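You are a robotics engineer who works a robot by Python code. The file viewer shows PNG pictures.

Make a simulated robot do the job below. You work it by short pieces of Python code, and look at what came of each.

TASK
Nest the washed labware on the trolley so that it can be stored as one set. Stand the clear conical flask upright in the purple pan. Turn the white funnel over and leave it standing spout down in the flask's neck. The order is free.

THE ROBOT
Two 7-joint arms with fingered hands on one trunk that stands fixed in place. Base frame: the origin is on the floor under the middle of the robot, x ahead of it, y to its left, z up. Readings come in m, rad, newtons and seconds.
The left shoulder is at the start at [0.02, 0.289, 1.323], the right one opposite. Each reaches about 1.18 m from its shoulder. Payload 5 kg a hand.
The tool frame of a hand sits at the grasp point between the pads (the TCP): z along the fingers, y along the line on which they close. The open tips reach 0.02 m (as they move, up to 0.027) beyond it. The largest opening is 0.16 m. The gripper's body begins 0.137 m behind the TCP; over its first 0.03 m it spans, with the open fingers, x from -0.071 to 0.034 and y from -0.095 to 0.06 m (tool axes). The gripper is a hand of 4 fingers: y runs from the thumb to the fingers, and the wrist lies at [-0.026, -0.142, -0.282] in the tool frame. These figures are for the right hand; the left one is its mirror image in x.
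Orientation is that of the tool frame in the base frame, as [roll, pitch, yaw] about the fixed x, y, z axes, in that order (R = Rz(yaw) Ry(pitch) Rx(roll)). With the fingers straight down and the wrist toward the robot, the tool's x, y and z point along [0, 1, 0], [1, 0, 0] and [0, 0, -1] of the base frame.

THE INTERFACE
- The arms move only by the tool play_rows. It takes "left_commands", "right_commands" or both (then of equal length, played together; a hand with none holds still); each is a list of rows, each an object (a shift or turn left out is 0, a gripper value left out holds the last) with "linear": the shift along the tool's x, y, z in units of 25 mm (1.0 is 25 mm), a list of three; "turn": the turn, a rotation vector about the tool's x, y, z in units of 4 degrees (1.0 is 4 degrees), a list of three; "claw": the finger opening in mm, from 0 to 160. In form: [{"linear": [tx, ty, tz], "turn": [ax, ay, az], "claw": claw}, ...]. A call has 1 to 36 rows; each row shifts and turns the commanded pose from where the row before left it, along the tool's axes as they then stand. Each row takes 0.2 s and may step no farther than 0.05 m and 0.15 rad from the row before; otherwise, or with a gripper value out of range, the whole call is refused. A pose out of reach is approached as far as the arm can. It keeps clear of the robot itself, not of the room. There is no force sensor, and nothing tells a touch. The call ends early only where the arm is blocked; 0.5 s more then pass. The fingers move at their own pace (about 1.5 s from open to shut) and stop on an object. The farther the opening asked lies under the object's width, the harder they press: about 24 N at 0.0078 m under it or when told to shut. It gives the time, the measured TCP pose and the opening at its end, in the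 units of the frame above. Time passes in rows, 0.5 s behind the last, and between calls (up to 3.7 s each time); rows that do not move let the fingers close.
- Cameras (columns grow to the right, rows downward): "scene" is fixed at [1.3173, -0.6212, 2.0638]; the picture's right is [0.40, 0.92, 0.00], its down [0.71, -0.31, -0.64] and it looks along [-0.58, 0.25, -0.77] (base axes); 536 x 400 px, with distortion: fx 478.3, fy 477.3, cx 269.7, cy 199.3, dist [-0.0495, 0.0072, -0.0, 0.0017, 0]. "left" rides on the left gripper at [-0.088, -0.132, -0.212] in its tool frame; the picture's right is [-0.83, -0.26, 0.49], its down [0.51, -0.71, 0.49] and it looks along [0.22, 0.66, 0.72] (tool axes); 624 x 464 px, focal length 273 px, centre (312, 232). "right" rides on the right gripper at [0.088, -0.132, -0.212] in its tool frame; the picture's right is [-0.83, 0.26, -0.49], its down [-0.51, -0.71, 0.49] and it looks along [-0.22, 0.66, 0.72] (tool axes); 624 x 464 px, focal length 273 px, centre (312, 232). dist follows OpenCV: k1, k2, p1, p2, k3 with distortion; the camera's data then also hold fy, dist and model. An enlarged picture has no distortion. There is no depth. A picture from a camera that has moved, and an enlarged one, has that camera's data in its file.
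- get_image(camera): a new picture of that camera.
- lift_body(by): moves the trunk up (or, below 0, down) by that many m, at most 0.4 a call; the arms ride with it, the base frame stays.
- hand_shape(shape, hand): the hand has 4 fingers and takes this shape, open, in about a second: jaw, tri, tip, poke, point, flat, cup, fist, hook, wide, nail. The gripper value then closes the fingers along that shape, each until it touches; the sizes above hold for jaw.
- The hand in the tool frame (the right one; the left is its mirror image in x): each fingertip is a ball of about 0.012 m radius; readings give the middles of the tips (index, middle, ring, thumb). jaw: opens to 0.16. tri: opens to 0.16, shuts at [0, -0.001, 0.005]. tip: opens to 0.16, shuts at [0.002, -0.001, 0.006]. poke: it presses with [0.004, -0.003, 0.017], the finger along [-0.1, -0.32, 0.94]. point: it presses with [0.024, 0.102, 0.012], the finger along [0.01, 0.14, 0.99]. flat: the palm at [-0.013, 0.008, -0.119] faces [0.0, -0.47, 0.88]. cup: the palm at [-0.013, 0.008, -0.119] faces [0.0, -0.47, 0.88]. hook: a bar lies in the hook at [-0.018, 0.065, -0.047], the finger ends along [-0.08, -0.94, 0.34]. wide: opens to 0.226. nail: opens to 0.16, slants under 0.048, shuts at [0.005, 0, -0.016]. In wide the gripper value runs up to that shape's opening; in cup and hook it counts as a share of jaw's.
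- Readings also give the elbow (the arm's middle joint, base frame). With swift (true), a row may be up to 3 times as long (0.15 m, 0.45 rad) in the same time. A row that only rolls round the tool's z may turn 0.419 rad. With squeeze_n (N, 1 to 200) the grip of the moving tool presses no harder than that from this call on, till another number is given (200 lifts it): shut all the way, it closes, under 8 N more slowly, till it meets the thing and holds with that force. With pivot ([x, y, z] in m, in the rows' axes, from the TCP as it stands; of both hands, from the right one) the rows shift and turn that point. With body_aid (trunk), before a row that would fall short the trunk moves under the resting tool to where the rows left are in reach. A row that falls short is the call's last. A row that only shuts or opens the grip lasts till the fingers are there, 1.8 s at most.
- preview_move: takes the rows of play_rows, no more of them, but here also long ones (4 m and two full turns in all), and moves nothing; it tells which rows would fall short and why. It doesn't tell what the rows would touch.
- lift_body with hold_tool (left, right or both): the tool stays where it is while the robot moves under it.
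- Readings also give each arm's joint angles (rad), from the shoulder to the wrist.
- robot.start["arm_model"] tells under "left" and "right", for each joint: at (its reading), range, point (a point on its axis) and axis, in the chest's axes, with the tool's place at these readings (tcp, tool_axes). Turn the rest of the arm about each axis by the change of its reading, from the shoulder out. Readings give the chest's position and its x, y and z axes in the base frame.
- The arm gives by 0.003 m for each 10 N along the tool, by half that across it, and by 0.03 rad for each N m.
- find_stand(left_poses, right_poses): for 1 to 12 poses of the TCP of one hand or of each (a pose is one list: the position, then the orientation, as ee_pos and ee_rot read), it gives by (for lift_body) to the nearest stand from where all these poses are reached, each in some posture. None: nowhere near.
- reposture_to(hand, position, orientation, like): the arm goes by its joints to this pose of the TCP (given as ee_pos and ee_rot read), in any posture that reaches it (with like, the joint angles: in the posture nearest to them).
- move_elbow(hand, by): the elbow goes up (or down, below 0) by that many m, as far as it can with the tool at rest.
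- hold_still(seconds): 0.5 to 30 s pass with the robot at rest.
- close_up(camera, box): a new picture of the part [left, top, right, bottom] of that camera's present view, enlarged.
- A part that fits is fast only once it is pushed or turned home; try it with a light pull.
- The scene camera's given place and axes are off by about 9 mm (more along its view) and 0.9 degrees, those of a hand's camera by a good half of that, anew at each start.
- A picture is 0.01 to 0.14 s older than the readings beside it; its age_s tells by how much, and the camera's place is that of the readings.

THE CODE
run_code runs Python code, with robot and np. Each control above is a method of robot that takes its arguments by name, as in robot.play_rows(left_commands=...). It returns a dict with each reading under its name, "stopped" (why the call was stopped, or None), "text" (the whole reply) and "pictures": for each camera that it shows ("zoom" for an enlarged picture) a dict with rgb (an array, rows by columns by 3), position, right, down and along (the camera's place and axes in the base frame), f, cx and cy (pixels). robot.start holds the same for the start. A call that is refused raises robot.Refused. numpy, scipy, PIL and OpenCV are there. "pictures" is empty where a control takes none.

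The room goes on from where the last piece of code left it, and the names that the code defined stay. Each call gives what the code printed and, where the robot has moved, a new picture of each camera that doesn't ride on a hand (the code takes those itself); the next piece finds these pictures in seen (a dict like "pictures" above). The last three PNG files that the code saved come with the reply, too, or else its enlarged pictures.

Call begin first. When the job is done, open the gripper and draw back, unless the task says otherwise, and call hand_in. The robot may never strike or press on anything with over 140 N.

Request:
begin()

```text
The code runs in /workdir/runs/start0.
time_s: 0.0
left_ee_pos: [0.5967, -0.0641, 1.2688]
left_ee_rot: [-3.141, -0.002, 1.571]
left_width: 0.1597
left_shape: jaw
left_fingertips: [[-0.0111, 0.0914, 0.0054], [0.019, 0.0923, 0.0065], [0.048, 0.0933, -0.0001], [-0.0001, -0.0925, 0.003]]
left_joint angles: [2.515, 0.166, 1.08, 1.822, 1.77, 1.084, -1.606]
left_elbow: [0.2964, 0.3346, 1.6769]
right_ee_pos: [0.5236, -0.646, 1.3391]
right_ee_rot: [-3.139, -0.001, 1.571]
right_width: 0.1599
right_shape: jaw
right_fingertips: [[0.011, 0.0912, 0.0053], [-0.0192, 0.0923, 0.0066], [-0.0477, 0.0928, -0.0002], [0.0001, -0.093, 0.0028]]
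right_joint angles: [2.498, -0.131, -1.349, 1.77, -1.81, 1.34, 1.56]
right_elbow: [0.2929, -0.2643, 1.6793]
trunk travel left (down, up): [-0.325, 0.365]
chest position: [0.0082, -0.0042, 1.323]
chest axes: [[1.0, 0.0, -0.0065], [0.0, 1.0, 0.0027], [0.0065, -0.0027, 1.0]]
at 0 s; pictures: scene
```

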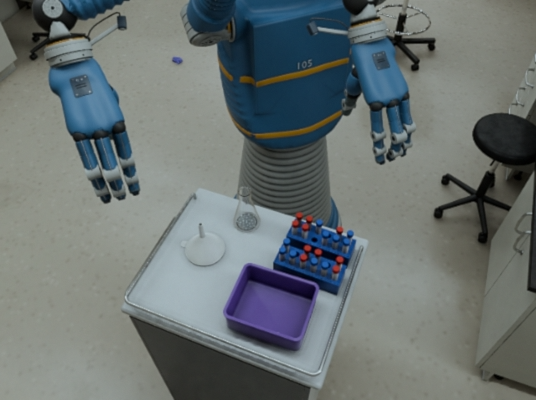

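```python
from PIL import Image
import json
print(robot.start.keys())
print(robot.start['arm_model'])
def save(p,name,scale=1):
    im=Image.fromarray(np.asarray(p['rgb']).astype(np.uint8))
    if scale!=1: im=im.resize((int(im.width*scale),int(im.height*scale)),Image.LANCZOS)
    im.save(name)
z=robot.close_up(camera='scene',box=[160,170,300,280]); 
print(z['text'])
Z0=z['pictures']['zoom']; save(Z0,'z0.png')
print({k:v for k,v in Z0.items() if k!='rgb'})
L0=robot.get_image(camera='left')['pictures']['left']; save(L0,'l0.png')
R0=robot.get_image(camera='right')['pictures']['right']; save(R0,'r0.png')
print({k:v for k,v in R0.items() if k!='rgb'})
S0=robot.start['pictures']['scene']
print({k:v for k,v in S0.items() if k!='rgb'})
```

```text
dict_keys(['stopped', 'text', 'time_s', 'left_ee_pos', 'left_ee_rot', 'left_width', 'left_shape', 'left_fingertips', 'left_joint angles', 'left_elbow', 'right_ee_pos', 'right_ee_rot', 'right_width', 'right_shape', 'right_fingertips', 'right_joint angles', 'right_elbow', 'trunk travel left (down, up)', 'chest position', 'chest axes', 'pictures', 'arm_model'])
{'left': {'at': [2.51537, 0.16511, 1.08088, 1.82265, 1.76976, 1.08402, -1.60518], 'range': [[-1.15192, 2.96706], [-0.40143, 2.56563], [-2.56563, 2.56563], [0.03491, 2.51327], [-2.86234, 2.86234], [-2.00713, 2.00713], [-3.00197, 3.00197]], 'point': [[0.0114, 0.2118, 0.0004], [0.0114, 0.2926, 0.0002], [0.0883, 0.315, 0.1079], [0.2839, 0.3369, 0.3538], [0.348, 0.2181, 0.3334], [0.435, -0.0302, 0.2357], [0.4686, -0.0304, 0.1921]], 'axis': [[0.0, -1.0, 0.0027], [-0.814, 0.0016, 0.5809], [-0.573, -0.1666, -0.8025], [0.6733, 0.4627, -0.5768], [-0.3098, 0.8848, 0.3481], [0.7912, 0.0368, 0.6104], [-0.6109, 0.0033, 0.7917]], 'slides': [False, False, False, False, False, False, False], 'tcp':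 [0.5806, -0.0578, -0.0445], 'tool_axes': [[0.0001, 1.0, -0.0041], [0.9999, 0.0, 0.0115], [0.0115, -0.0041, -0.9999]]}, 'right': {'at': [2.49826, -0.1309, -1.34984, 1.76976, -1.80938, 1.34094, 1.56015], 'range': [[-1.15192, 2.96706], [-0.40143, 2.56563], [-2.56563, 2.56563], [0.03491, 2.51327], [-2.86234, 2.86234], [-2.00713, 2.00713], [-3.00197, 3.00197]], 'point': [[0.0114, -0.2047, 0.0016], [0.0114, -0.2855, 0.0018], [0.0905, -0.2677, 0.1087], [0.2838, -0.2597, 0.3572], [0.3228, -0.3906, 0.36], [0.3594, -0.6642, 0.3088], [0.393, -0.6644, 0.2652]], 'axis': [[0.0, -1.0, 0.0027], [0.8039, -0.0016, -0.5947], [0.5896, 0.1326, 0.7967], [0.7674, 0.2157, -0.6038], [0.1304, -0.9745, -0.1824], [0.7914, -0.0085, 0.6113], [0.6113, -0.0038, -0.7914]], 'slides': [False, False, False, False, False, False, False], 'tcp': [0.5052, -0.6391, 0.0284], 'tool_axes': [[0.0007, 1.0, -0.0043], [0.9999, -0.0007, 0.0119], [0.0119, -0.0043, -0.9999]]}}
3.57 times; it has an f, cx and cy of its own
{'position': array([ 1.3173, -0.6212,  2.0638]), 'right': array([0.3995, 0.9167, 0.    ]), 'down': array([ 0.7071, -0.3081, -0.6365]), 'along': array([-0.5835,  0.2543, -0.7713]), 'f': 1708.7, 'cx': 410.8, 'cy': 105.2, 'age_s': 0.07}
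{'position': array([ 0.39  , -0.5588,  1.5527]), 'right': array([ 0.2602, -0.8348,  0.4851]), 'down': array([-0.7097, -0.506 , -0.4902]), 'along': array([ 0.6547, -0.2168, -0.7242]), 'f': 273.2, 'cx': 312.0, 'cy': 232.0, 'age_s': 0.03}
{'position': array([ 1.3173, -0.6212,  2.0638]), 'right': array([0.3995, 0.9167, 0.    ]), 'down': array([ 0.7071, -0.3081, -0.6365]), 'along': array([-0.5835,  0.2543, -0.7713]), 'f': 478.3, 'cx': 269.7, 'cy': 199.3, 'fy': 477.3, 'dist': array([-0.0495,  0.0072, -0.    ,  0.0017,  0.    ]), 'model': 'radial', 'age_s': 0.07}
at 0 s; pictures: z0.png, l0.png, r0.png
```

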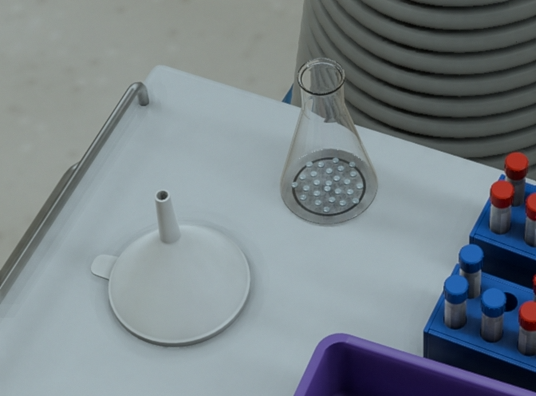

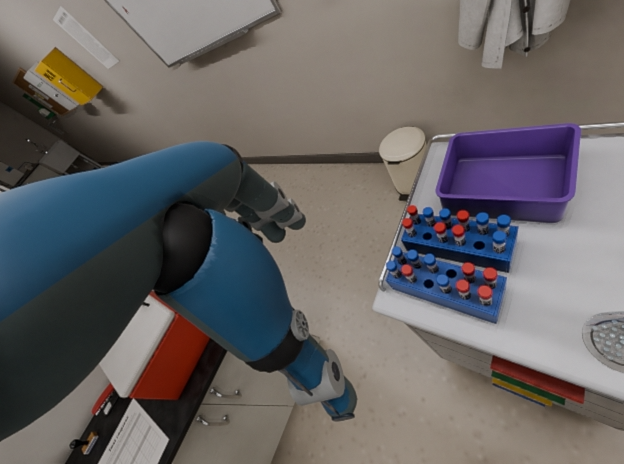

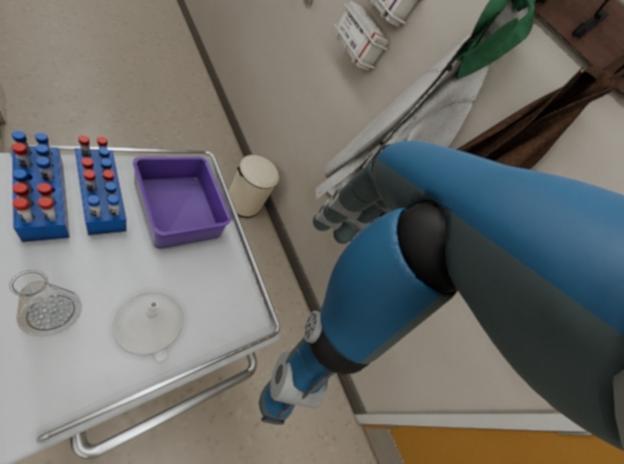

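```python
import cv2
from scipy.spatial.transform import Rotation as Rot
def ray(p,u,v):
    if 'dist' in p and p.get('dist') is not None:
        K=np.array([[p['f'],0,p['cx']],[0,p.get('fy',p['f']),p['cy']],[0,0,1]])
        x,y=cv2.undistortPoints(np.array([[[u,v]]],float),K,np.array(p['dist'],float))[0,0]
    else:
        x,y=(u-p['cx'])/p['f'],(v-p['cy'])/p['f']
    d=np.array(p['along'])+x*np.array(p['right'])+y*np.array(p['down'])
    return np.array(p['position'],float),d/np.linalg.norm(d)
def proj(p,X):
    X=np.atleast_2d(X)-np.array(p['position'])
    z=X@p['along']; x=X@p['right']/z; y=X@p['down']/z
    if 'dist' in p and p.get('dist') is not None:
        k1,k2,p1,p2,k3=p['dist']; r2=x*x+y*y; f=1+k1*r2+k2*r2**2+k3*r2**3
        x,y=x*f+2*p1*x*y+p2*(r2+2*x*x), y*f+p1*(r2+2*y*y)+2*p2*x*y
    return np.stack([p['f']*x+p['cx'],p.get('fy',p['f'])*y+p['cy']],1)
def tri(obs):
    A=np.zeros((3,3));b=np.zeros(3);rs=[ray(*o) for o in obs]
    for o,d in rs:
        M=np.eye(3)-np.outer(d,d);A+=M;b+=M@o
    X=np.linalg.solve(A,b)
    return X,[float(np.round(np.linalg.norm(np.cross(X-o,d)),4)) for o,d in rs]
def onz(p,u,v,z):
    o,d=ray(p,u,v); return o+d*(z-o[2])/d[2]
def zoom(cam,box,name):
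    p=robot.close_up(camera=cam,box=box)['pictures']['zoom']; save(p,name); return p
np.set_printoptions(precision=4,suppress=True)
Z1=zoom('scene',[205,178,295,245],'z1.png')
ZR1=zoom('right',[0,250,104,345],'zr1.png')
ZR2=zoom('right',[98,280,202,370],'zr2.png')
```

```text
at 0 s; pictures: z1.png, zr1.png, zr2.png
```

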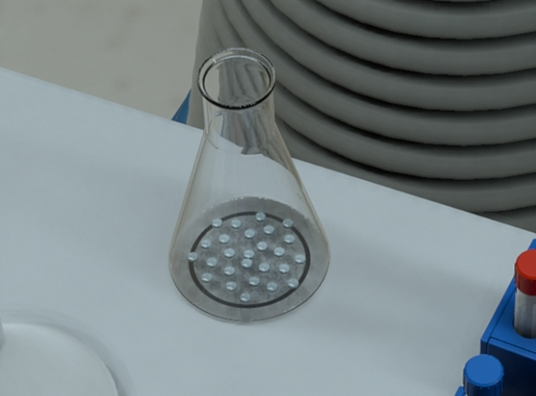

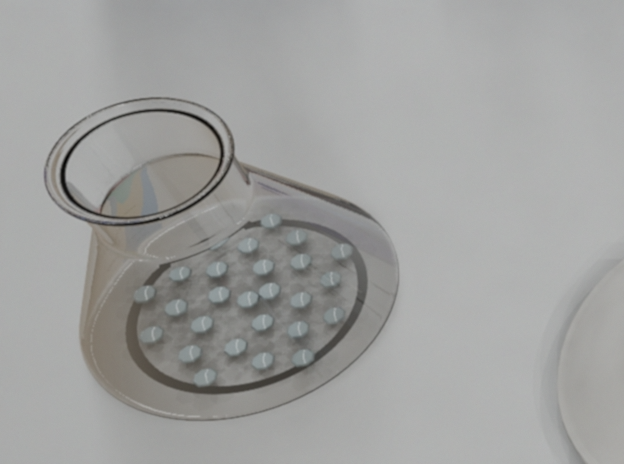

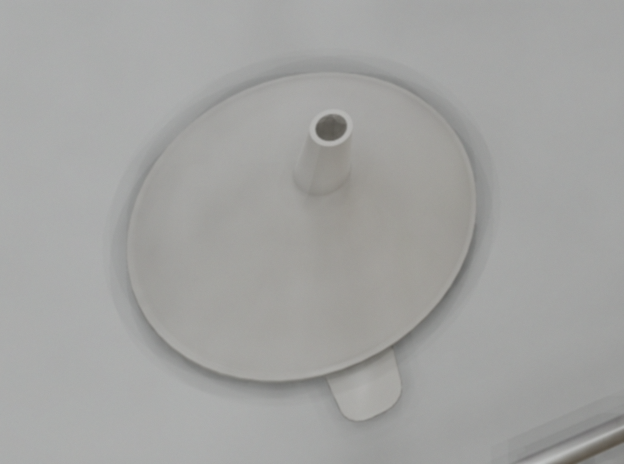

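```python
print('flask top',tri([(Z1,236.5,78),(ZR1,141,160)]))
print('flask bottom',tri([(Z1,248,260),(ZR1,246,302)]))
print('spout tip',tri([(Z0,162.5,195.5),(ZR2,331,127)]))
print('spout base',tri([(Z0,170,236),(ZR2,322,175)]))
print('tab',tri([(Z0,93,265),(ZR2,374,416)]))
ZP=zoom('scene',[205,245,345,365],'zp.png')
ZRP=zoom('right',[115,140,255,255],'zrp.png')
ZLP=zoom('left',[420,105,600,240],'zlp.png')
```

```text
flask top (array([ 0.4884, -0.3397,  1.0396]), [0.0031, 0.0031])
flask bottom (array([ 0.4878, -0.34  ,  0.8939]), [0.0036, 0.0036])
spout tip (array([ 0.5371, -0.4915,  1.0238]), [0.0056, 0.0056])
spout base (array([ 0.5363, -0.4919,  0.9698]), [0.0061, 0.0061])
tab (array([ 0.4858, -0.5506,  0.8969]), [0.0066, 0.0066])
at 0 s; pictures: zp.png, zrp.png, zlp.png
```

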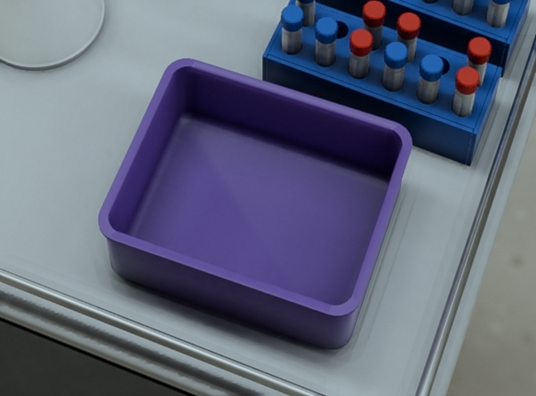

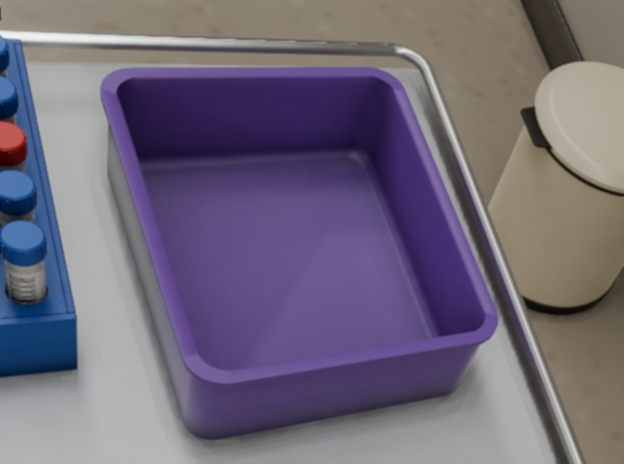

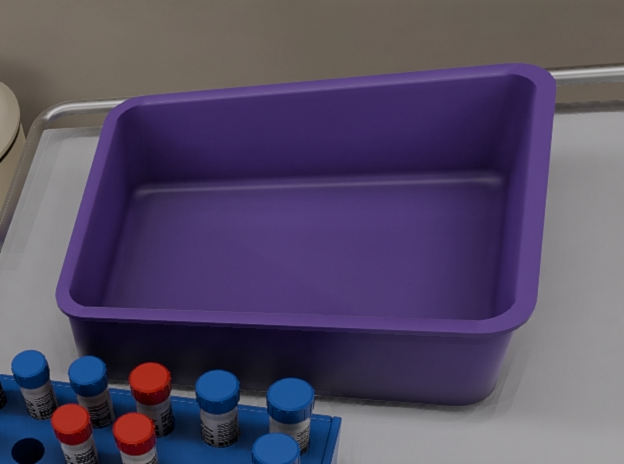

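```python
C=[[(ZP,176,61),(ZRP,199,376),(ZLP,525,322)],[(ZP,408,131),(ZRP,106,77),(ZLP,60,308)],[(ZP,349,312),(ZRP,392,72),(ZLP,120,102)],[(ZP,101,229),(ZRP,494,333),(ZLP,548,69)]]
for c in C: print(tri(c), tri(c[1:]))
zt=0.89
for p,pts,z in [(ZR2,[(127,245),(476,205),(330,72),(275,381)],0.895),(ZR1,[(45,178),(235,143),(150,97),(125,225)],1.038),(ZR1,[(80,340),(399,262),(205,420)],0.897),(Z0,[(108,290),(251,278),(180,343)],0.895)]:
    print([onz(p,u,v,z) for u,v in pts])
```

```text
(array([ 0.6772, -0.4172,  0.9935]), [0.0091, 0.0053, 0.009]) (array([ 0.6691, -0.4196,  1.0056]), [0.0034, 0.0034])
(array([ 0.8119, -0.2739,  0.9933]), [0.0053, 0.0057, 0.0065]) (array([ 0.8046, -0.2773,  1.0013]), [0.0045, 0.0045])
(array([ 0.9262, -0.3821,  0.9978]), [0.0069, 0.0051, 0.0072]) (array([ 0.9161, -0.3846,  1.0064]), [0.0037, 0.0037])
(array([ 0.7905, -0.5242,  0.9941]), [0.0104, 0.0055, 0.0091]) (array([ 0.7815, -0.526 ,  1.0041]), [0.0037, 0.0037])
[array([ 0.505 , -0.4475,  0.895 ]), array([ 0.5689, -0.5479,  0.895 ]), array([ 0.5918, -0.4688,  0.895 ]), array([ 0.4836, -0.5195,  0.895 ])]
[array([ 0.4751, -0.3288,  1.038 ]), array([ 0.503 , -0.3566,  1.038 ]), array([ 0.505 , -0.3306,  1.038 ]), array([ 0.4723, -0.3527,  1.038 ])]
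[array([ 0.4579, -0.3144,  0.897 ]), array([ 0.5195, -0.3747,  0.897 ]), array([ 0.4501, -0.3627,  0.897 ])]
[array([ 0.5134, -0.5398,  0.895 ]), array([ 0.549, -0.429,  0.895]), array([ 0.5846, -0.5021,  0.895 ])]
at 0 s; pictures: none, as the robot has not moved
```

```python
ST=dict(robot.start)
def upd(r):
    for k,v in r.items():
        if k not in('pictures','text'): ST[k]=v
    if r.get('stopped'): print('STOPPED:',r['stopped'])
    return r
def pose(h): return np.array(ST[h+'_ee_pos'],float), Rot.from_euler('xyz',ST[h+'_ee_rot']).as_matrix()
def rows_between(p0,R0,p1,R1,vs=0.03,ws=0.1,n=None):
    rv=Rot.from_matrix(R0.T@R1).as_rotvec()
    if n is None: n=int(max(1,np.ceil(np.linalg.norm(p1-p0)/vs),np.ceil(np.linalg.norm(rv)/ws)))
    rows=[];R=R0.copy()
    for i in range(n):
        rows.append({'linear':(R.T@(p1-p0)/n/0.025).tolist(),'turn':(rv/n/np.radians(4)).tolist()})
        R=R@Rot.from_rotvec(rv/n).as_matrix()
    return rows
def show(h):
    p,R=pose(h); print(h,'pos',p,'rot',ST[h+'_ee_rot'],'w',ST[h+'_width'],'q',ST[h+'_joint angles'],'elbow',ST[h+'_elbow'],'t',ST['time_s'])
def play(h,rows,**kw):
    r=None
    for i in range(0,len(rows),36):
        r=upd(robot.play_rows(**{h+'_commands':rows[i:i+36]},**kw))
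        if r.get('stopped'): break
    return r
def goto(h,p1=None,R1=None,vs=0.03,ws=0.1,**kw):
    p0,R0=pose(h)
    p1=p0 if p1 is None else np.array(p1,float); R1=R0 if R1 is None else R1
    r=play(h,rows_between(p0,R0,p1,R1,vs,ws),**kw)
    p,R=pose(h); print(h,'err',p-p1,np.degrees(Rot.from_matrix(R@R1.T).as_rotvec()))
    return r
def prev(h,p1,R1=None):
    p0,R0=pose(h); R1=R0 if R1 is None else R1
    r=robot.preview_move(**{h+'_commands':rows_between(p0,R0,np.array(p1,float),R1,0.045,0.14)}); print(r['text']); return r
def claw(h,mm,**kw):
    r=play(h,[{'claw':mm}],**kw); print(h,'w',ST[h+'_width'],ST[h+'_fingertips']); return r
def pic(cam,name=None,scale=1):
    p=robot.get_image(camera=cam)['pictures'][cam]
    if cam!='scene': p['tcp']=pose(cam)
    if name: save(p,name,scale)
    return p
r=upd(robot.hand_shape(shape='tri',hand='right')); print(r['text'])
claw('right',120); claw('right',80); claw('right',40); 
a=zoom('scene',[20,30,200,215],'a.png')
claw('right',14)
b=zoom('scene',[20,30,200,215],'b.png')
c=pic('right','c.png')
```

```text
time_s: 0.9
left_ee_pos: [0.5964, -0.0641, 1.2687]
left_ee_rot: [-3.141, -0.002, 1.571]
left_width: 0.1597
left_shape: jaw
left_fingertips: [[-0.0111, 0.0914, 0.0054], [0.019, 0.0923, 0.0065], [0.048, 0.0933, -0.0001], [-0.0001, -0.0925, 0.003]]
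left_joint angles: [2.515, 0.164, 1.08, 1.822, 1.772, 1.086, -1.606]
left_elbow: [0.2964, 0.3346, 1.6769]
right_ee_pos: [0.5235, -0.6457, 1.3392]
right_ee_rot: [-3.139, -0.001, 1.57]
right_width: 0.1579
right_shape: tri
right_fingertips: [[0.0148, 0.0908, 0.0049], [-0.0165, 0.0925, 0.005], [-0.0452, -0.0114, -0.0832], [0.0001, -0.093, 0.0028]]
right_joint angles: [2.498, -0.131, -1.351, 1.77, -1.81, 1.34, 1.562]
right_elbow: [0.2929, -0.2643, 1.6793]
trunk travel left (down, up): [-0.325, 0.365]
chest position: [0.0082, -0.0042, 1.323]
chest axes: [[1.0, 0.0, -0.0063], [0.0, 1.0, 0.0027], [0.0063, -0.0027, 1.0]]
right w 0.1187 [[0.0159, 0.0713, 0.006], [-0.017, 0.0724, 0.0065], [-0.045, -0.0115, -0.0868], [0.0002, -0.073, 0.0051]]
right w 0.0798 [[0.015, 0.0515, 0.0063], [-0.0146, 0.0523, 0.0054], [-0.045, -0.0115, -0.0868], [-0.0006, -0.0541, 0.0049]]
right w 0.0384 [[0.0148, 0.0319, 0.0078], [-0.0152, 0.0303, 0.0064], [-0.045, -0.0115, -0.0868], [0.0002, -0.0328, 0.0051]]
right w 0.0124 [[0.0151, 0.019, 0.0061], [-0.0153, 0.0194, 0.0058], [-0.045, -0.0115, -0.0868], [-0.0004, -0.0198, 0.0053]]
at 8 s; pictures: scene, a.png, b.png, c.png
```

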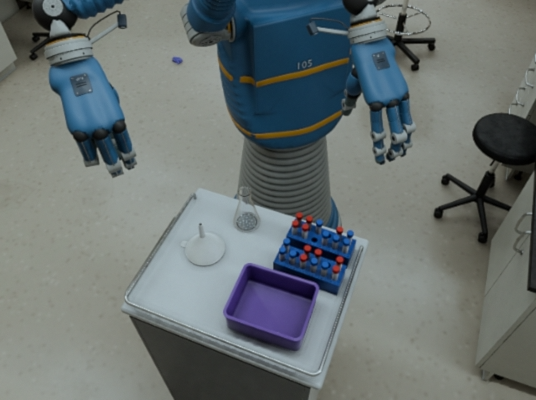

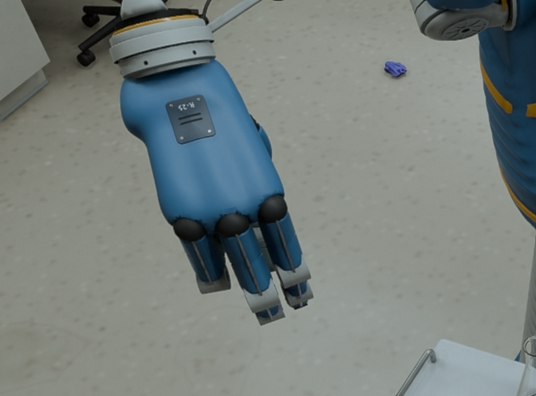

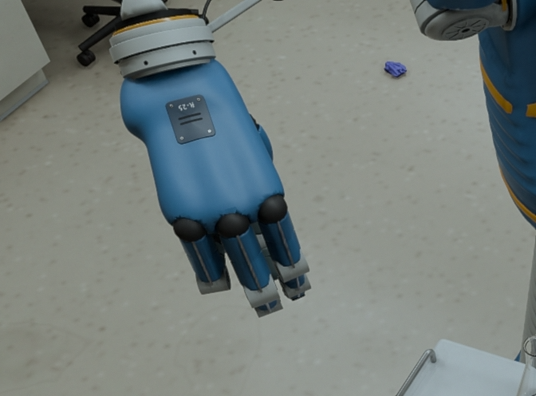

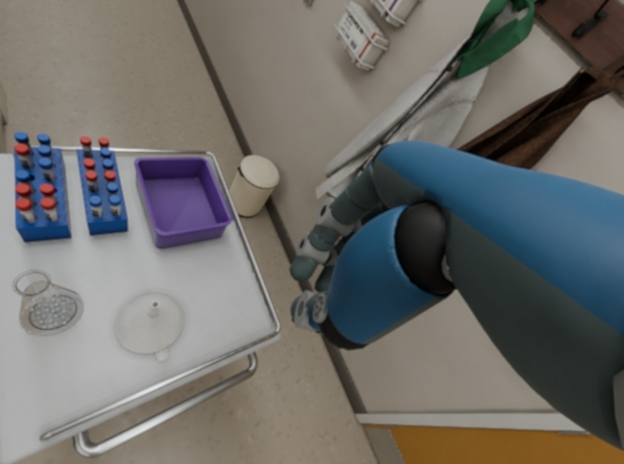

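```python
from scipy.optimize import least_squares
AM=robot.start['arm_model']
def fk(h,q,chest=None):
    m=AM[h]; R=np.eye(3); t=np.zeros(3); pts=[]
    for i in range(7):
        a=np.array(m['axis'][i]);a=a/np.linalg.norm(a);p=np.array(m['point'][i])
        pts.append(R@p+t)
        Ri=Rot.from_rotvec(a*(q[i]-m['at'][i])).as_matrix()
        t=t+R@(p-Ri@p); R=R@Ri
    Cp=np.array(ST['chest position']) if chest is None else chest; CR=np.array(ST['chest axes']).T
    U,_,Vt=np.linalg.svd(np.array(m['tool_axes']).T); T=U@Vt
    return Cp+CR@(R@np.array(m['tcp'])+t), CR@R@T, [Cp+CR@x for x in pts]
for h in('left','right'):
    p,R,pts=fk(h,ST[h+'_joint angles']); print(p,pose(h)[0],Rot.from_matrix(R).as_euler('xyz'),pts[3],ST[h+'_elbow'])
def ik(h,p,R,q0,w=0.02,chest=None,margin=0.1):
    rg=np.array(AM[h]['range']); q0=np.clip(np.array(q0,float),rg[:,0]+margin+1e-3,rg[:,1]-margin-1e-3)
    def f(q):
        pp,RR,_=fk(h,q,chest); return np.r_[(pp-p)*10,Rot.from_matrix(RR@R.T).as_rotvec()*3,w*(q-q0)]
    s=least_squares(f,q0,bounds=(rg[:,0]+margin,rg[:,1]-margin))
    return s.x,np.linalg.norm(s.fun[:6])
def down(yaw): return Rot.from_euler('xyz',[np.pi,0,np.radians(yaw)]).as_matrix()
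prev('left',[0.55,0.2,1.3])
prev('right',[0.55,-0.55,1.25],down(120))
prev('right',[0.55,-0.55,1.25],down(160))
prev('right',[0.55,-0.45,1.25],down(50))
```

```text
[ 0.5882 -0.0613  1.2738] [ 0.5965 -0.0642  1.2687] [ 3.1388 -0.001   1.5725] [0.2945 0.3313 1.6758] [0.2964, 0.3346, 1.6769]
[ 0.5116 -0.6423  1.3484] [ 0.5201 -0.6447  1.3413] [3.1369 0.0012 1.5691] [ 0.2932 -0.2635  1.6784] [0.295, -0.2601, 1.6774]
every row is in reach
left fingertips at the last pose, as now bent (base frame): [[0.64, 0.19, 1.296], [0.641, 0.22, 1.295], [0.642, 0.249, 1.301], [0.456, 0.201, 1.298]]
every row is in reach
right fingertips at the last pose, as now bent (base frame): [[0.56, -0.528, 1.245], [0.575, -0.554, 1.245], [0.564, -0.595, 1.338], [0.534, -0.561, 1.246]]
every row is in reach
right fingertips at the last pose, as now bent (base frame): [[0.544, -0.527, 1.245], [0.572, -0.538, 1.245], [0.589, -0.576, 1.338], [0.545, -0.569, 1.246]]
every row is in reach
right fingertips at the last pose, as now bent (base frame): [[0.575, -0.451, 1.244], [0.556, -0.474, 1.244], [0.514, -0.477, 1.337], [0.535, -0.438, 1.245]]
at 8 s; pictures: scene
```

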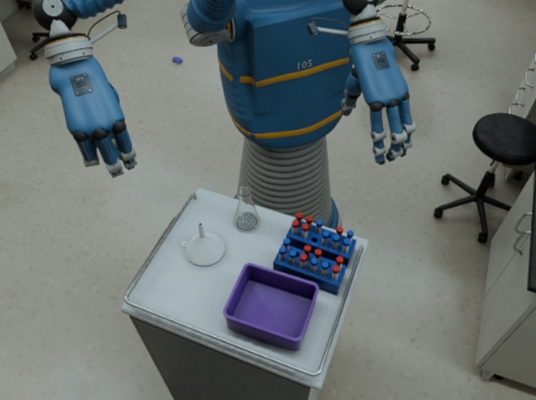

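```python
def zoomat(cam,X,half,name=None,base=None):
    base=base or pic(cam)
    u,v=proj(base,np.array(X))[0]; H,W=base['rgb'].shape[:2]
    hw=half; hh=half*H/W
    u=min(max(u,hw),W-hw); v=min(max(v,hh),H-hh)
    p=robot.close_up(camera=cam,box=[int(round(u-hw)),int(round(v-hh)),int(round(u+hw)),int(round(v+hh))])['pictures']['zoom']
    if cam!='scene': p['tcp']=pose(cam)
    if name: save(p,name)
    return p
FL=np.array([0.488,-0.34,0.96]); FU=np.array([0.537,-0.492,0.95]); PAN=np.array([0.795,-0.40,0.97]); RACK=np.array([0.65,-0.25,0.97])
VIEWS=[]
def views(cam,tag):
    b=pic(cam,tag+'.png'); d={'base':b,'cam':cam}
    for n,X,hf in(('fl',FL,62),('fu',FU,62),('pan',PAN,90),('rack',RACK,100)):
        d[n]=zoomat(cam,X,hf,None,b)
    VIEWS.append(d); return d
v0=views('right','v0'); vl0=views('left','vl0')
goto('left',[0.55,0.2,1.3])
goto('right',[0.62,-0.62,1.25],down(120)); show('right')
v1=views('right','v1')
goto('right',[0.55,-0.58,1.22],down(90)); show('right')
v2=views('right','v2')
goto('right',[0.80,-0.62,1.25],down(150)); show('right')
v3=views('right','v3')
```

```text
left err [-0.0019  0.0026  0.0041] [0. 0. 0.]
right err [ 0.0003 -0.0005  0.0012] [ 0.0251  0.1859 -0.0798]
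right pos [ 0.6203 -0.6205  1.2512] rot [-3.139, -0.002, 2.093] w 0.0123 q [2.368, 0.047, -1.121, 1.504, -1.799, 1.44, 1.257] elbow [0.3434, -0.3396, 1.6306] t 13.2
right err [0.0006 0.0002 0.0005] [ 0.1144 -0.5497 -0.0462]
right pos [ 0.5506 -0.5798  1.2205] rot [3.132, -0.002, 1.57] w 0.0123 q [2.417, -0.216, -1.178, 1.998, -1.597, 1.178, 1.401] elbow [0.328, -0.2272, 1.647] t 15.6
right err [-0.0163 -0.0004 -0.0056] [ 0.3072  0.5515 -4.4112]
right pos [ 0.7837 -0.6204  1.2444] rot [-3.141, -0.011, 2.541] w 0.0123 q [1.894, 0.536, -0.841, 0.087, -1.822, 1.749, 1.688] elbow [0.3788, -0.5418, 1.4218] t 19.2
at 19 s; pictures: scene, v1.png, v2.png, v3.png
```

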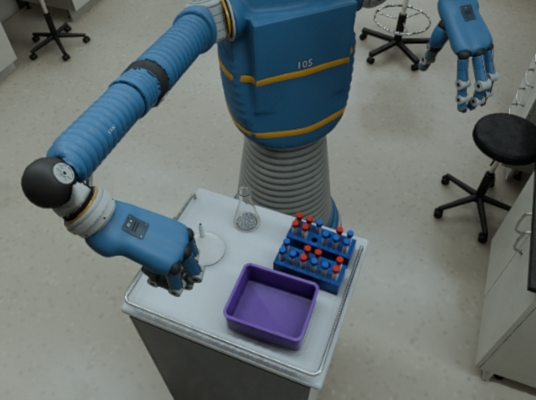

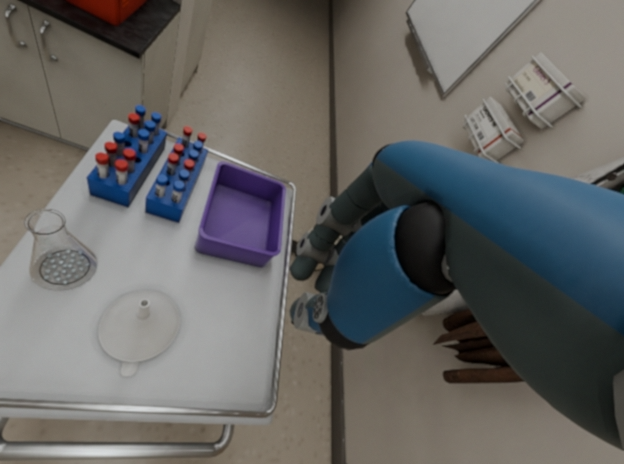

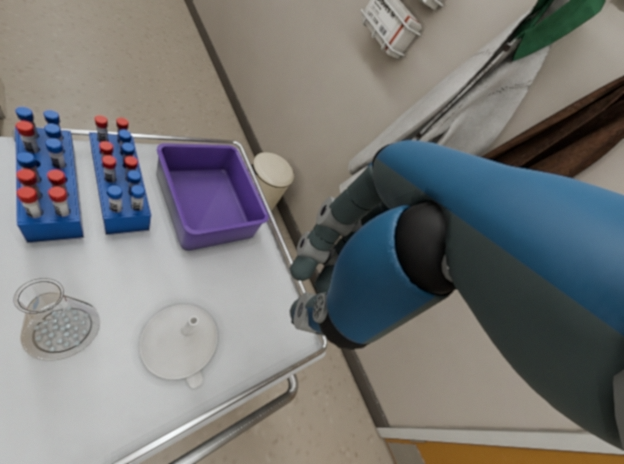

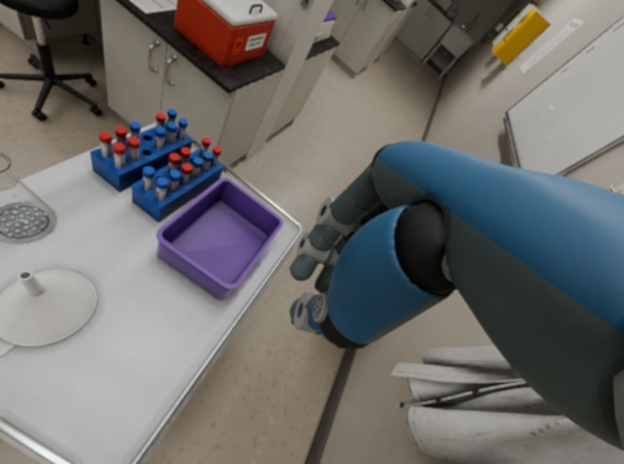

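```python
def safe(h,p1=None,R1=None,**kw):
    p0,R0=pose(h); p1=p0 if p1 is None else np.array(p1,float); R1=R0 if R1 is None else R1
    r=robot.preview_move(**{h+'_commands':rows_between(p0,R0,p1,R1,0.045,0.14)})
    if not r['text'].startswith('every row is in reach'):
        print(r['text']); raise RuntimeError('not in reach')
    return goto(h,p1,R1,**kw)
safe('right',[0.62,-0.58,1.27],down(100))
safe('right',[0.50,-0.58,1.25],down(55)); show('right')
v4=views('right','v4')
def mont(ps,name,cols=2):
    ims=[np.asarray(p['rgb'] if isinstance(p,dict) else p).astype(np.uint8) for p in ps]
    H=max(i.shape[0] for i in ims);W=max(i.shape[1] for i in ims)
    rows=(len(ims)+cols-1)//cols; M=np.zeros((rows*H,cols*W,3),np.uint8)
    for k,i in enumerate(ims): M[(k//cols)*H:(k//cols)*H+i.shape[0],(k%cols)*W:(k%cols)*W+i.shape[1]]=i
    Image.fromarray(M).save(name)
RV=[v0,v1,v2,v3,v4]
mont([v['rack'] for v in RV+[vl0]],'m1.png')
mont([v['fu'] for v in RV],'m2.png')
mont([v['fl'] for v in RV],'m3.png')
```

```text
right err [-0.0034  0.0031  0.0005] [-0.4625 -0.6948 -0.5888]
right err [0.0001 0.0019 0.0004] [-0.2627  0.2243  0.2903]
right pos [ 0.5001 -0.5781  1.2504] rot [-3.141, 0.006, 0.965] w 0.0123 q [2.62, -0.384, -1.07, 2.175, -1.787, 0.731, 2.018] elbow [0.2482, -0.1496, 1.6857] t 24.9
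at 25 s; pictures: scene, m1.png, m2.png, m3.png
```

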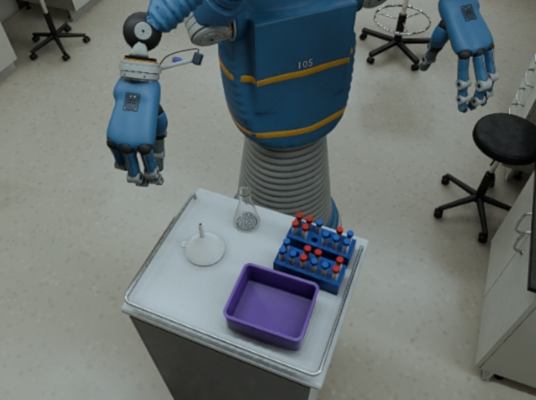

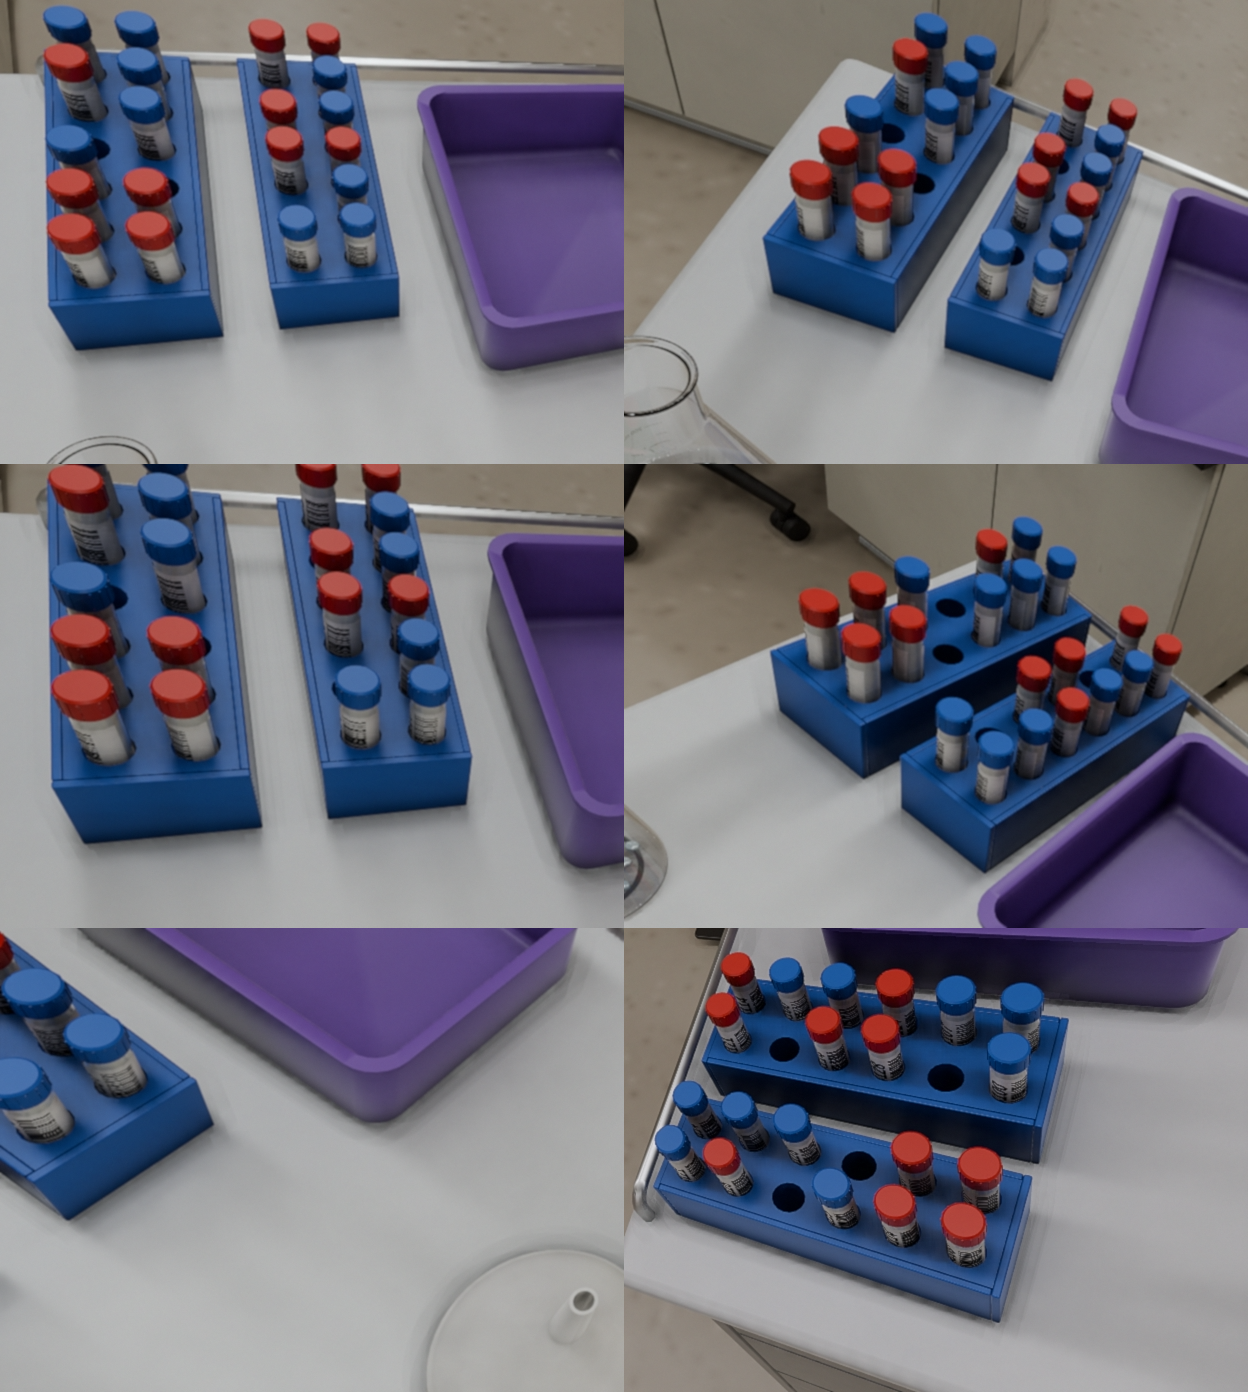

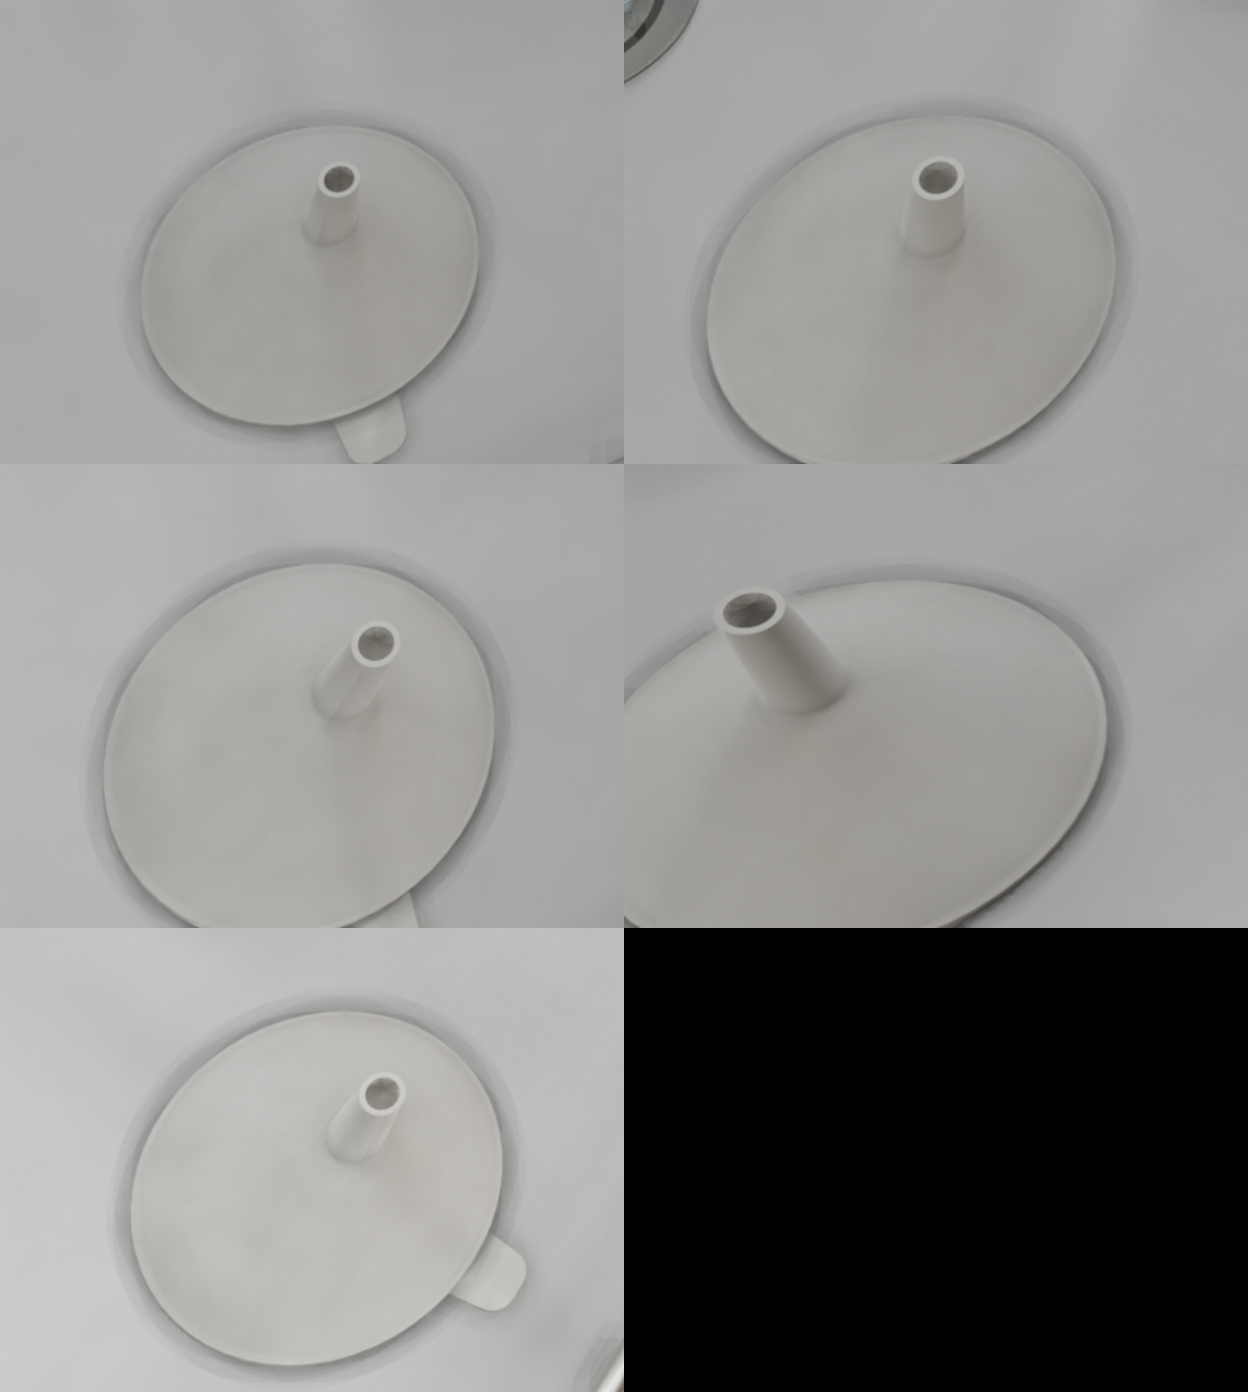

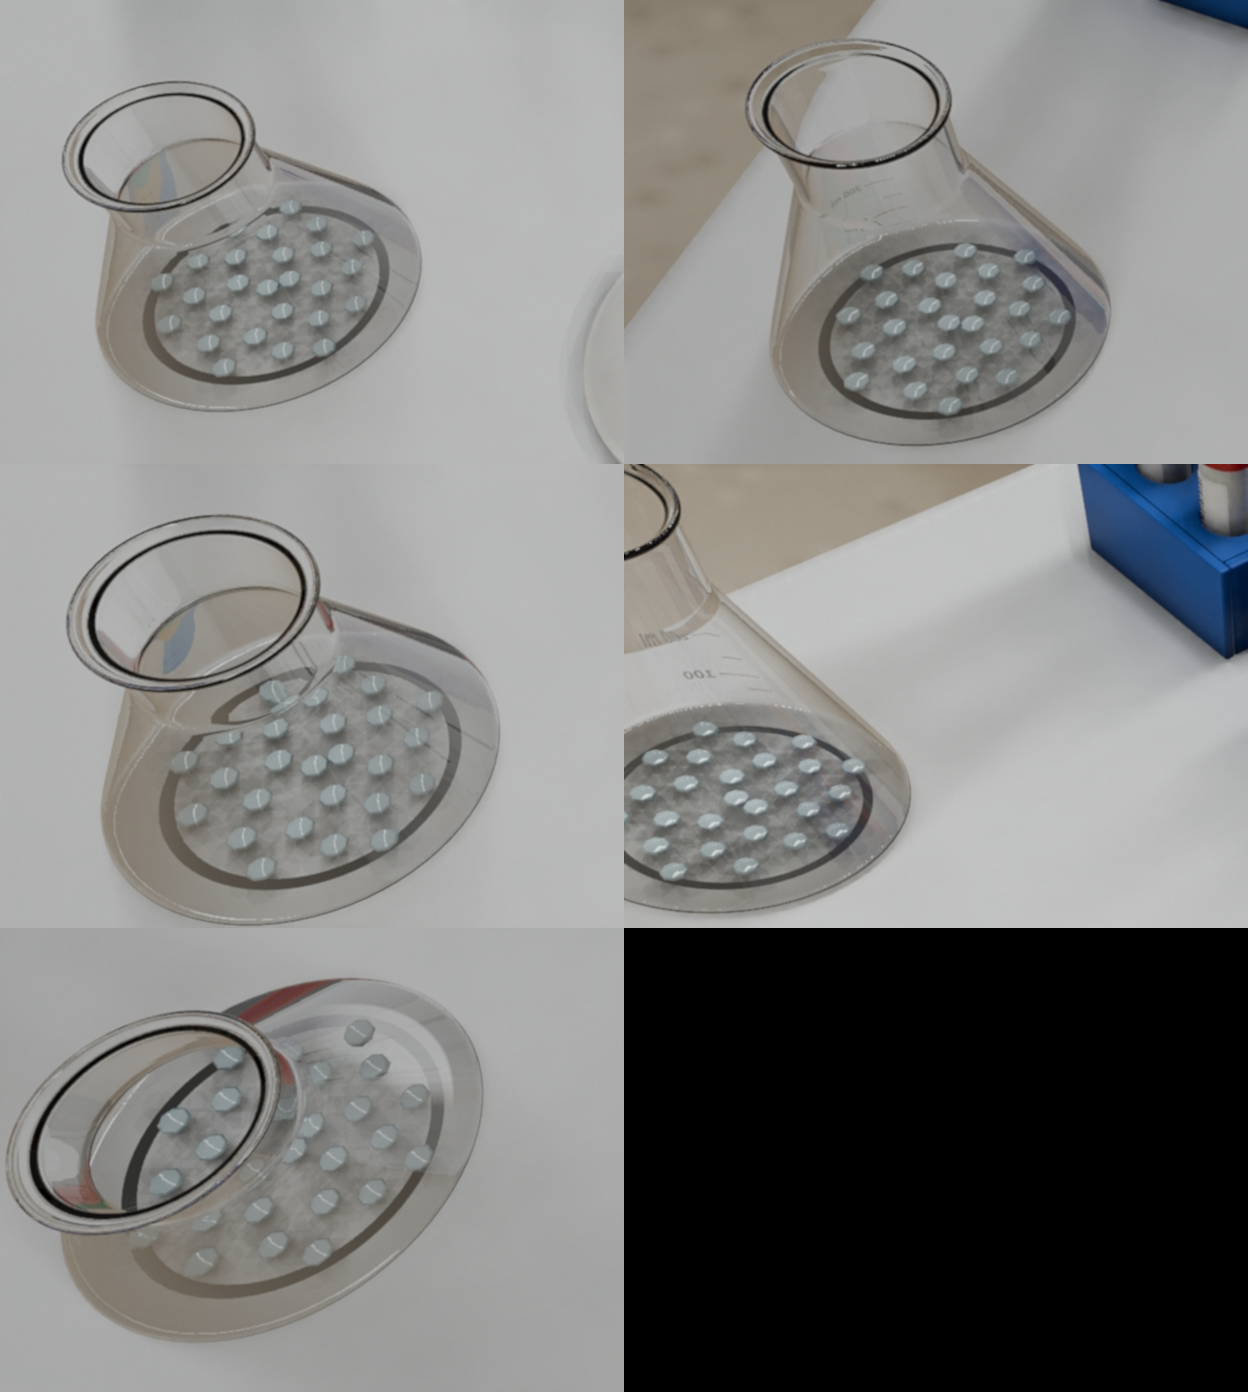

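```python
def M(u,v): return (u%624,v%464)
OBS={} # name -> list of (cam,pic,u,v)
def add(n,key,d):
    for k,(u,v) in d.items():
        V={'0':v0,'1':v1,'2':v2,'3':v3,'4':v4,'l':vl0}[k]
        OBS.setdefault(n,[]).append((V['cam'],V[key],*M(u,v)))
add('tip','fu',{'0':(339,179),'1':(938,177),'2':(375,643),'3':(750,610),'4':(382,1093)})
add('ftop','fl',{'0':(159,146),'1':(848,103),'2':(193,603),'4':(144,1122)})
add('drop','fl',{'0':(268,287),'1':(949,323),'2':(315,765),'3':(736,798),'4':(294,1149)})
add('r2tr','rack',{'0':(398,281),'1':(1059,343),'2':(470,755),'3':(986,822),'4':(197,1079),'l':(1068,1019)})
add('r2br','rack',{'0':(399,316),'1':(1053,378),'2':(466,804),'3':(985,870),'4':(213,1124)})
add('r2tl','rack',{'0':(270,289),'1':(947,306),'2':(322,764),'3':(901,757)})
add('r2bl','rack',{'0':(280,328),'1':(946,347),'2':(329,817),'3':(902,808),'4':(68,1219),'l':(1038,1162)})
add('r1tl','rack',{'0':(49,305),'1':(764,238),'2':(52,786),'3':(771,652),'l':(1003,1296)})
add('r1bl','rack',{'0':(77,349),'1':(773,291),'2':(85,842),'3':(779,710),'l':(999,1321)})
add('r1br','rack',{'0':(222,336),'1':(895,330),'2':(261,826),'3':(865,777)})
add('cap1','rack',{'0':(323,35),'1':(1122,108),'3':(1167,644),'l':(738,963)})
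add('cap2','rack',{'0':(267,31),'1':(1078,89),'3':(1133,616),'l':(722,1004)})
for n,p,u,v in [('tip',Z0,162.5,195.5),('ftop',Z1,236.5,78),('drop',Z1,247,263),('r2tr',ZP,263,55),('r2br',ZP,263,80),('cap1',ZP,467,76),('cap2',ZP,478,45)]:
    OBS[n].append(('scene',p,u,v))
CAL={'right':np.zeros(6),'left':np.zeros(6),'scene':np.zeros(6)}
def corr(cam,p,c=None):
    c=CAL[cam] if c is None else c
    B=np.array([p['right'],p['down'],p['along']]).T
    U,_,Vt=np.linalg.svd(B);B=U@Vt
    B2=B@Rot.from_rotvec(c[3:]).as_matrix()
    q=dict(p);q['position']=np.array(p['position'])+B@c[:3];q['right'],q['down'],q['along']=B2.T
    return q
def bundle():
    names=list(OBS); X0=np.array([tri([(corr(c,p),u,v) for c,p,u,v in OBS[n]])[0] for n in names])
    cams=['right','left','scene']
    def f(x):
        r=[]
        for i,n in enumerate(names):
            X=x[18+3*i:21+3*i]
            for c,p,u,v in OBS[n]:
                k=cams.index(c); o,d=ray(corr(c,p,x[6*k:6*k+6]),u,v)
                e=(X-o)/np.linalg.norm(X-o)-d
                r+=list(e/(0.0015 if c!='scene' else 0.0008))
        for k,s in enumerate([0.55,0.55,1]):
            r+=list(x[6*k:6*k+3]/(0.006*s))+list(x[6*k+3:6*k+6]/(0.009*s))
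        return np.array(r)
    s=least_squares(f,np.r_[np.zeros(18),X0.ravel()])
    for k,c in enumerate(cams): CAL[c]=s.x[6*k:6*k+6]; print(c,CAL[c])
    cov=np.linalg.inv(s.jac.T@s.jac); sd=np.sqrt(np.diag(cov))
    P={}
    for i,n in enumerate(names):
        P[n]=s.x[18+3*i:21+3*i]; print(n,P[n],sd[18+3*i:21+3*i],tri([(corr(c,p),u,v) for c,p,u,v in OBS[n]])[1])
    return P
P=bundle()
for c in C: print(tri([(corr(k,o[0]),o[1],o[2]) for k,o in zip(['scene','right','left'],c)]))
```

```text
right [ 0.0026  0.0004  0.0009 -0.003   0.0002 -0.0033]
left [ 0.0029  0.0042  0.0003 -0.0046  0.004   0.0017]
scene [-0.0024 -0.0019 -0.0101  0.0043 -0.0115 -0.0029]
tip [ 0.5327 -0.5028  1.0378] [0.0006 0.0005 0.0029] [0.0006, 0.0003, 0.0003, 0.0007, 0.0004, 0.0004]
ftop [ 0.4845 -0.3542  1.0569] [0.0007 0.0009 0.0032] [0.0007, 0.0005, 0.0006, 0.0006, 0.0002]
drop [ 0.4855 -0.3557  0.916 ] [0.0007 0.0008 0.0035] [0.001, 0.0006, 0.0005, 0.0014, 0.0012, 0.0019]
r2tr [ 0.6787 -0.3508  0.9693] [0.0006 0.0006 0.003 ] [0.0013, 0.0027, 0.001, 0.0027, 0.0019, 0.0005, 0.0006]
r2br [ 0.678 -0.352  0.922] [0.0007 0.0007 0.0033] [0.0006, 0.0019, 0.0018, 0.0027, 0.0008, 0.0035]
r2tl [ 0.6346 -0.3015  0.9651] [0.0009 0.0012 0.0034] [0.0007, 0.0028, 0.0019, 0.0005]
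r2bl [ 0.6347 -0.3028  0.9147] [0.0007 0.0008 0.0033] [0.001, 0.0007, 0.0004, 0.0005, 0.0003, 0.0004]
r1tl [ 0.568  -0.2337  0.9682] [0.0008 0.001  0.0031] [0.001, 0.0005, 0.0006, 0.0005, 0.0006]
r1bl [ 0.5685 -0.2332  0.9148] [0.0008 0.001  0.0034] [0.0005, 0.0006, 0.0008, 0.0005, 0.0003]
r1br [ 0.6141 -0.2812  0.9142] [0.0009 0.0014 0.0038] [0.0005, 0.0011, 0.0012, 0.0006]
cap1 [ 0.7876 -0.2222  1.0175] [0.001 0.001 0.003] [0.001, 0.0012, 0.0002, 0.0007, 0.0011]
cap2 [ 0.7668 -0.2008  1.0177] [0.001 0.001 0.003] [0.0004, 0.0007, 0.0005, 0.0005, 0.0008]
(array([ 0.6697, -0.4232,  0.9943]), [0.0016, 0.0022, 0.0019])
(array([ 0.8031, -0.2796,  0.9942]), [0.0007, 0.0009, 0.0013])
(array([ 0.9184, -0.3871,  0.9963]), [0.0011, 0.0007, 0.0015])
(array([ 0.7838, -0.5302,  0.9928]), [0.0023, 0.001, 0.0029])
at 25 s; pictures: none, as the robot has not moved
```

```python
from PIL import ImageDraw
def circ(c,r,ax=(0,0,1),n=60):
    ax=np.array(ax,float);ax/=np.linalg.norm(ax);a=np.cross(ax,[1,0.1,0.2]);a/=np.linalg.norm(a);b=np.cross(ax,a)
    t=np.linspace(0,2*np.pi,n,endpoint=False); return np.array(c)+r*(np.outer(np.cos(t),a)+np.outer(np.sin(t),b))
def over(cam,p,sets,rad=1):
    im=Image.fromarray(np.asarray(p['rgb']).astype(np.uint8)); d=ImageDraw.Draw(im); q=corr(cam,p)
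    cols=['red','lime','cyan','yellow','magenta','orange']
    for k,S in enumerate(sets):
        for u,v in proj(q,S): d.ellipse([u-rad,v-rad,u+rad,v+rad],fill=cols[k%6])
    return np.array(im)
fx,fy=0.4847,-0.3546; ux,uy=0.5327,-0.5028
fs=[circ([fx,fy,1.057],0.0195),circ([fx,fy,1.057],0.015),circ([fx,fy,1.022],0.017),circ([fx,fy,0.922],0.0425)]
us=[circ([ux,uy,1.038],0.0055,n=20),circ([ux,uy,0.985],0.008,n=20),circ([ux,uy,0.918],0.057)]
mont([over('right',v1['fl'],fs),over('right',v2['fl'],fs),over('scene',Z1,fs),over('right',v3['fl'],fs)],'m1.png')
mont([over('right',v0['fu'],us),over('right',v4['fu'],us),over('scene',Z0,us),over('right',v3['fu'],us)],'m2.png')
```

```text
at 25 s; pictures: m1.png, m2.png
```

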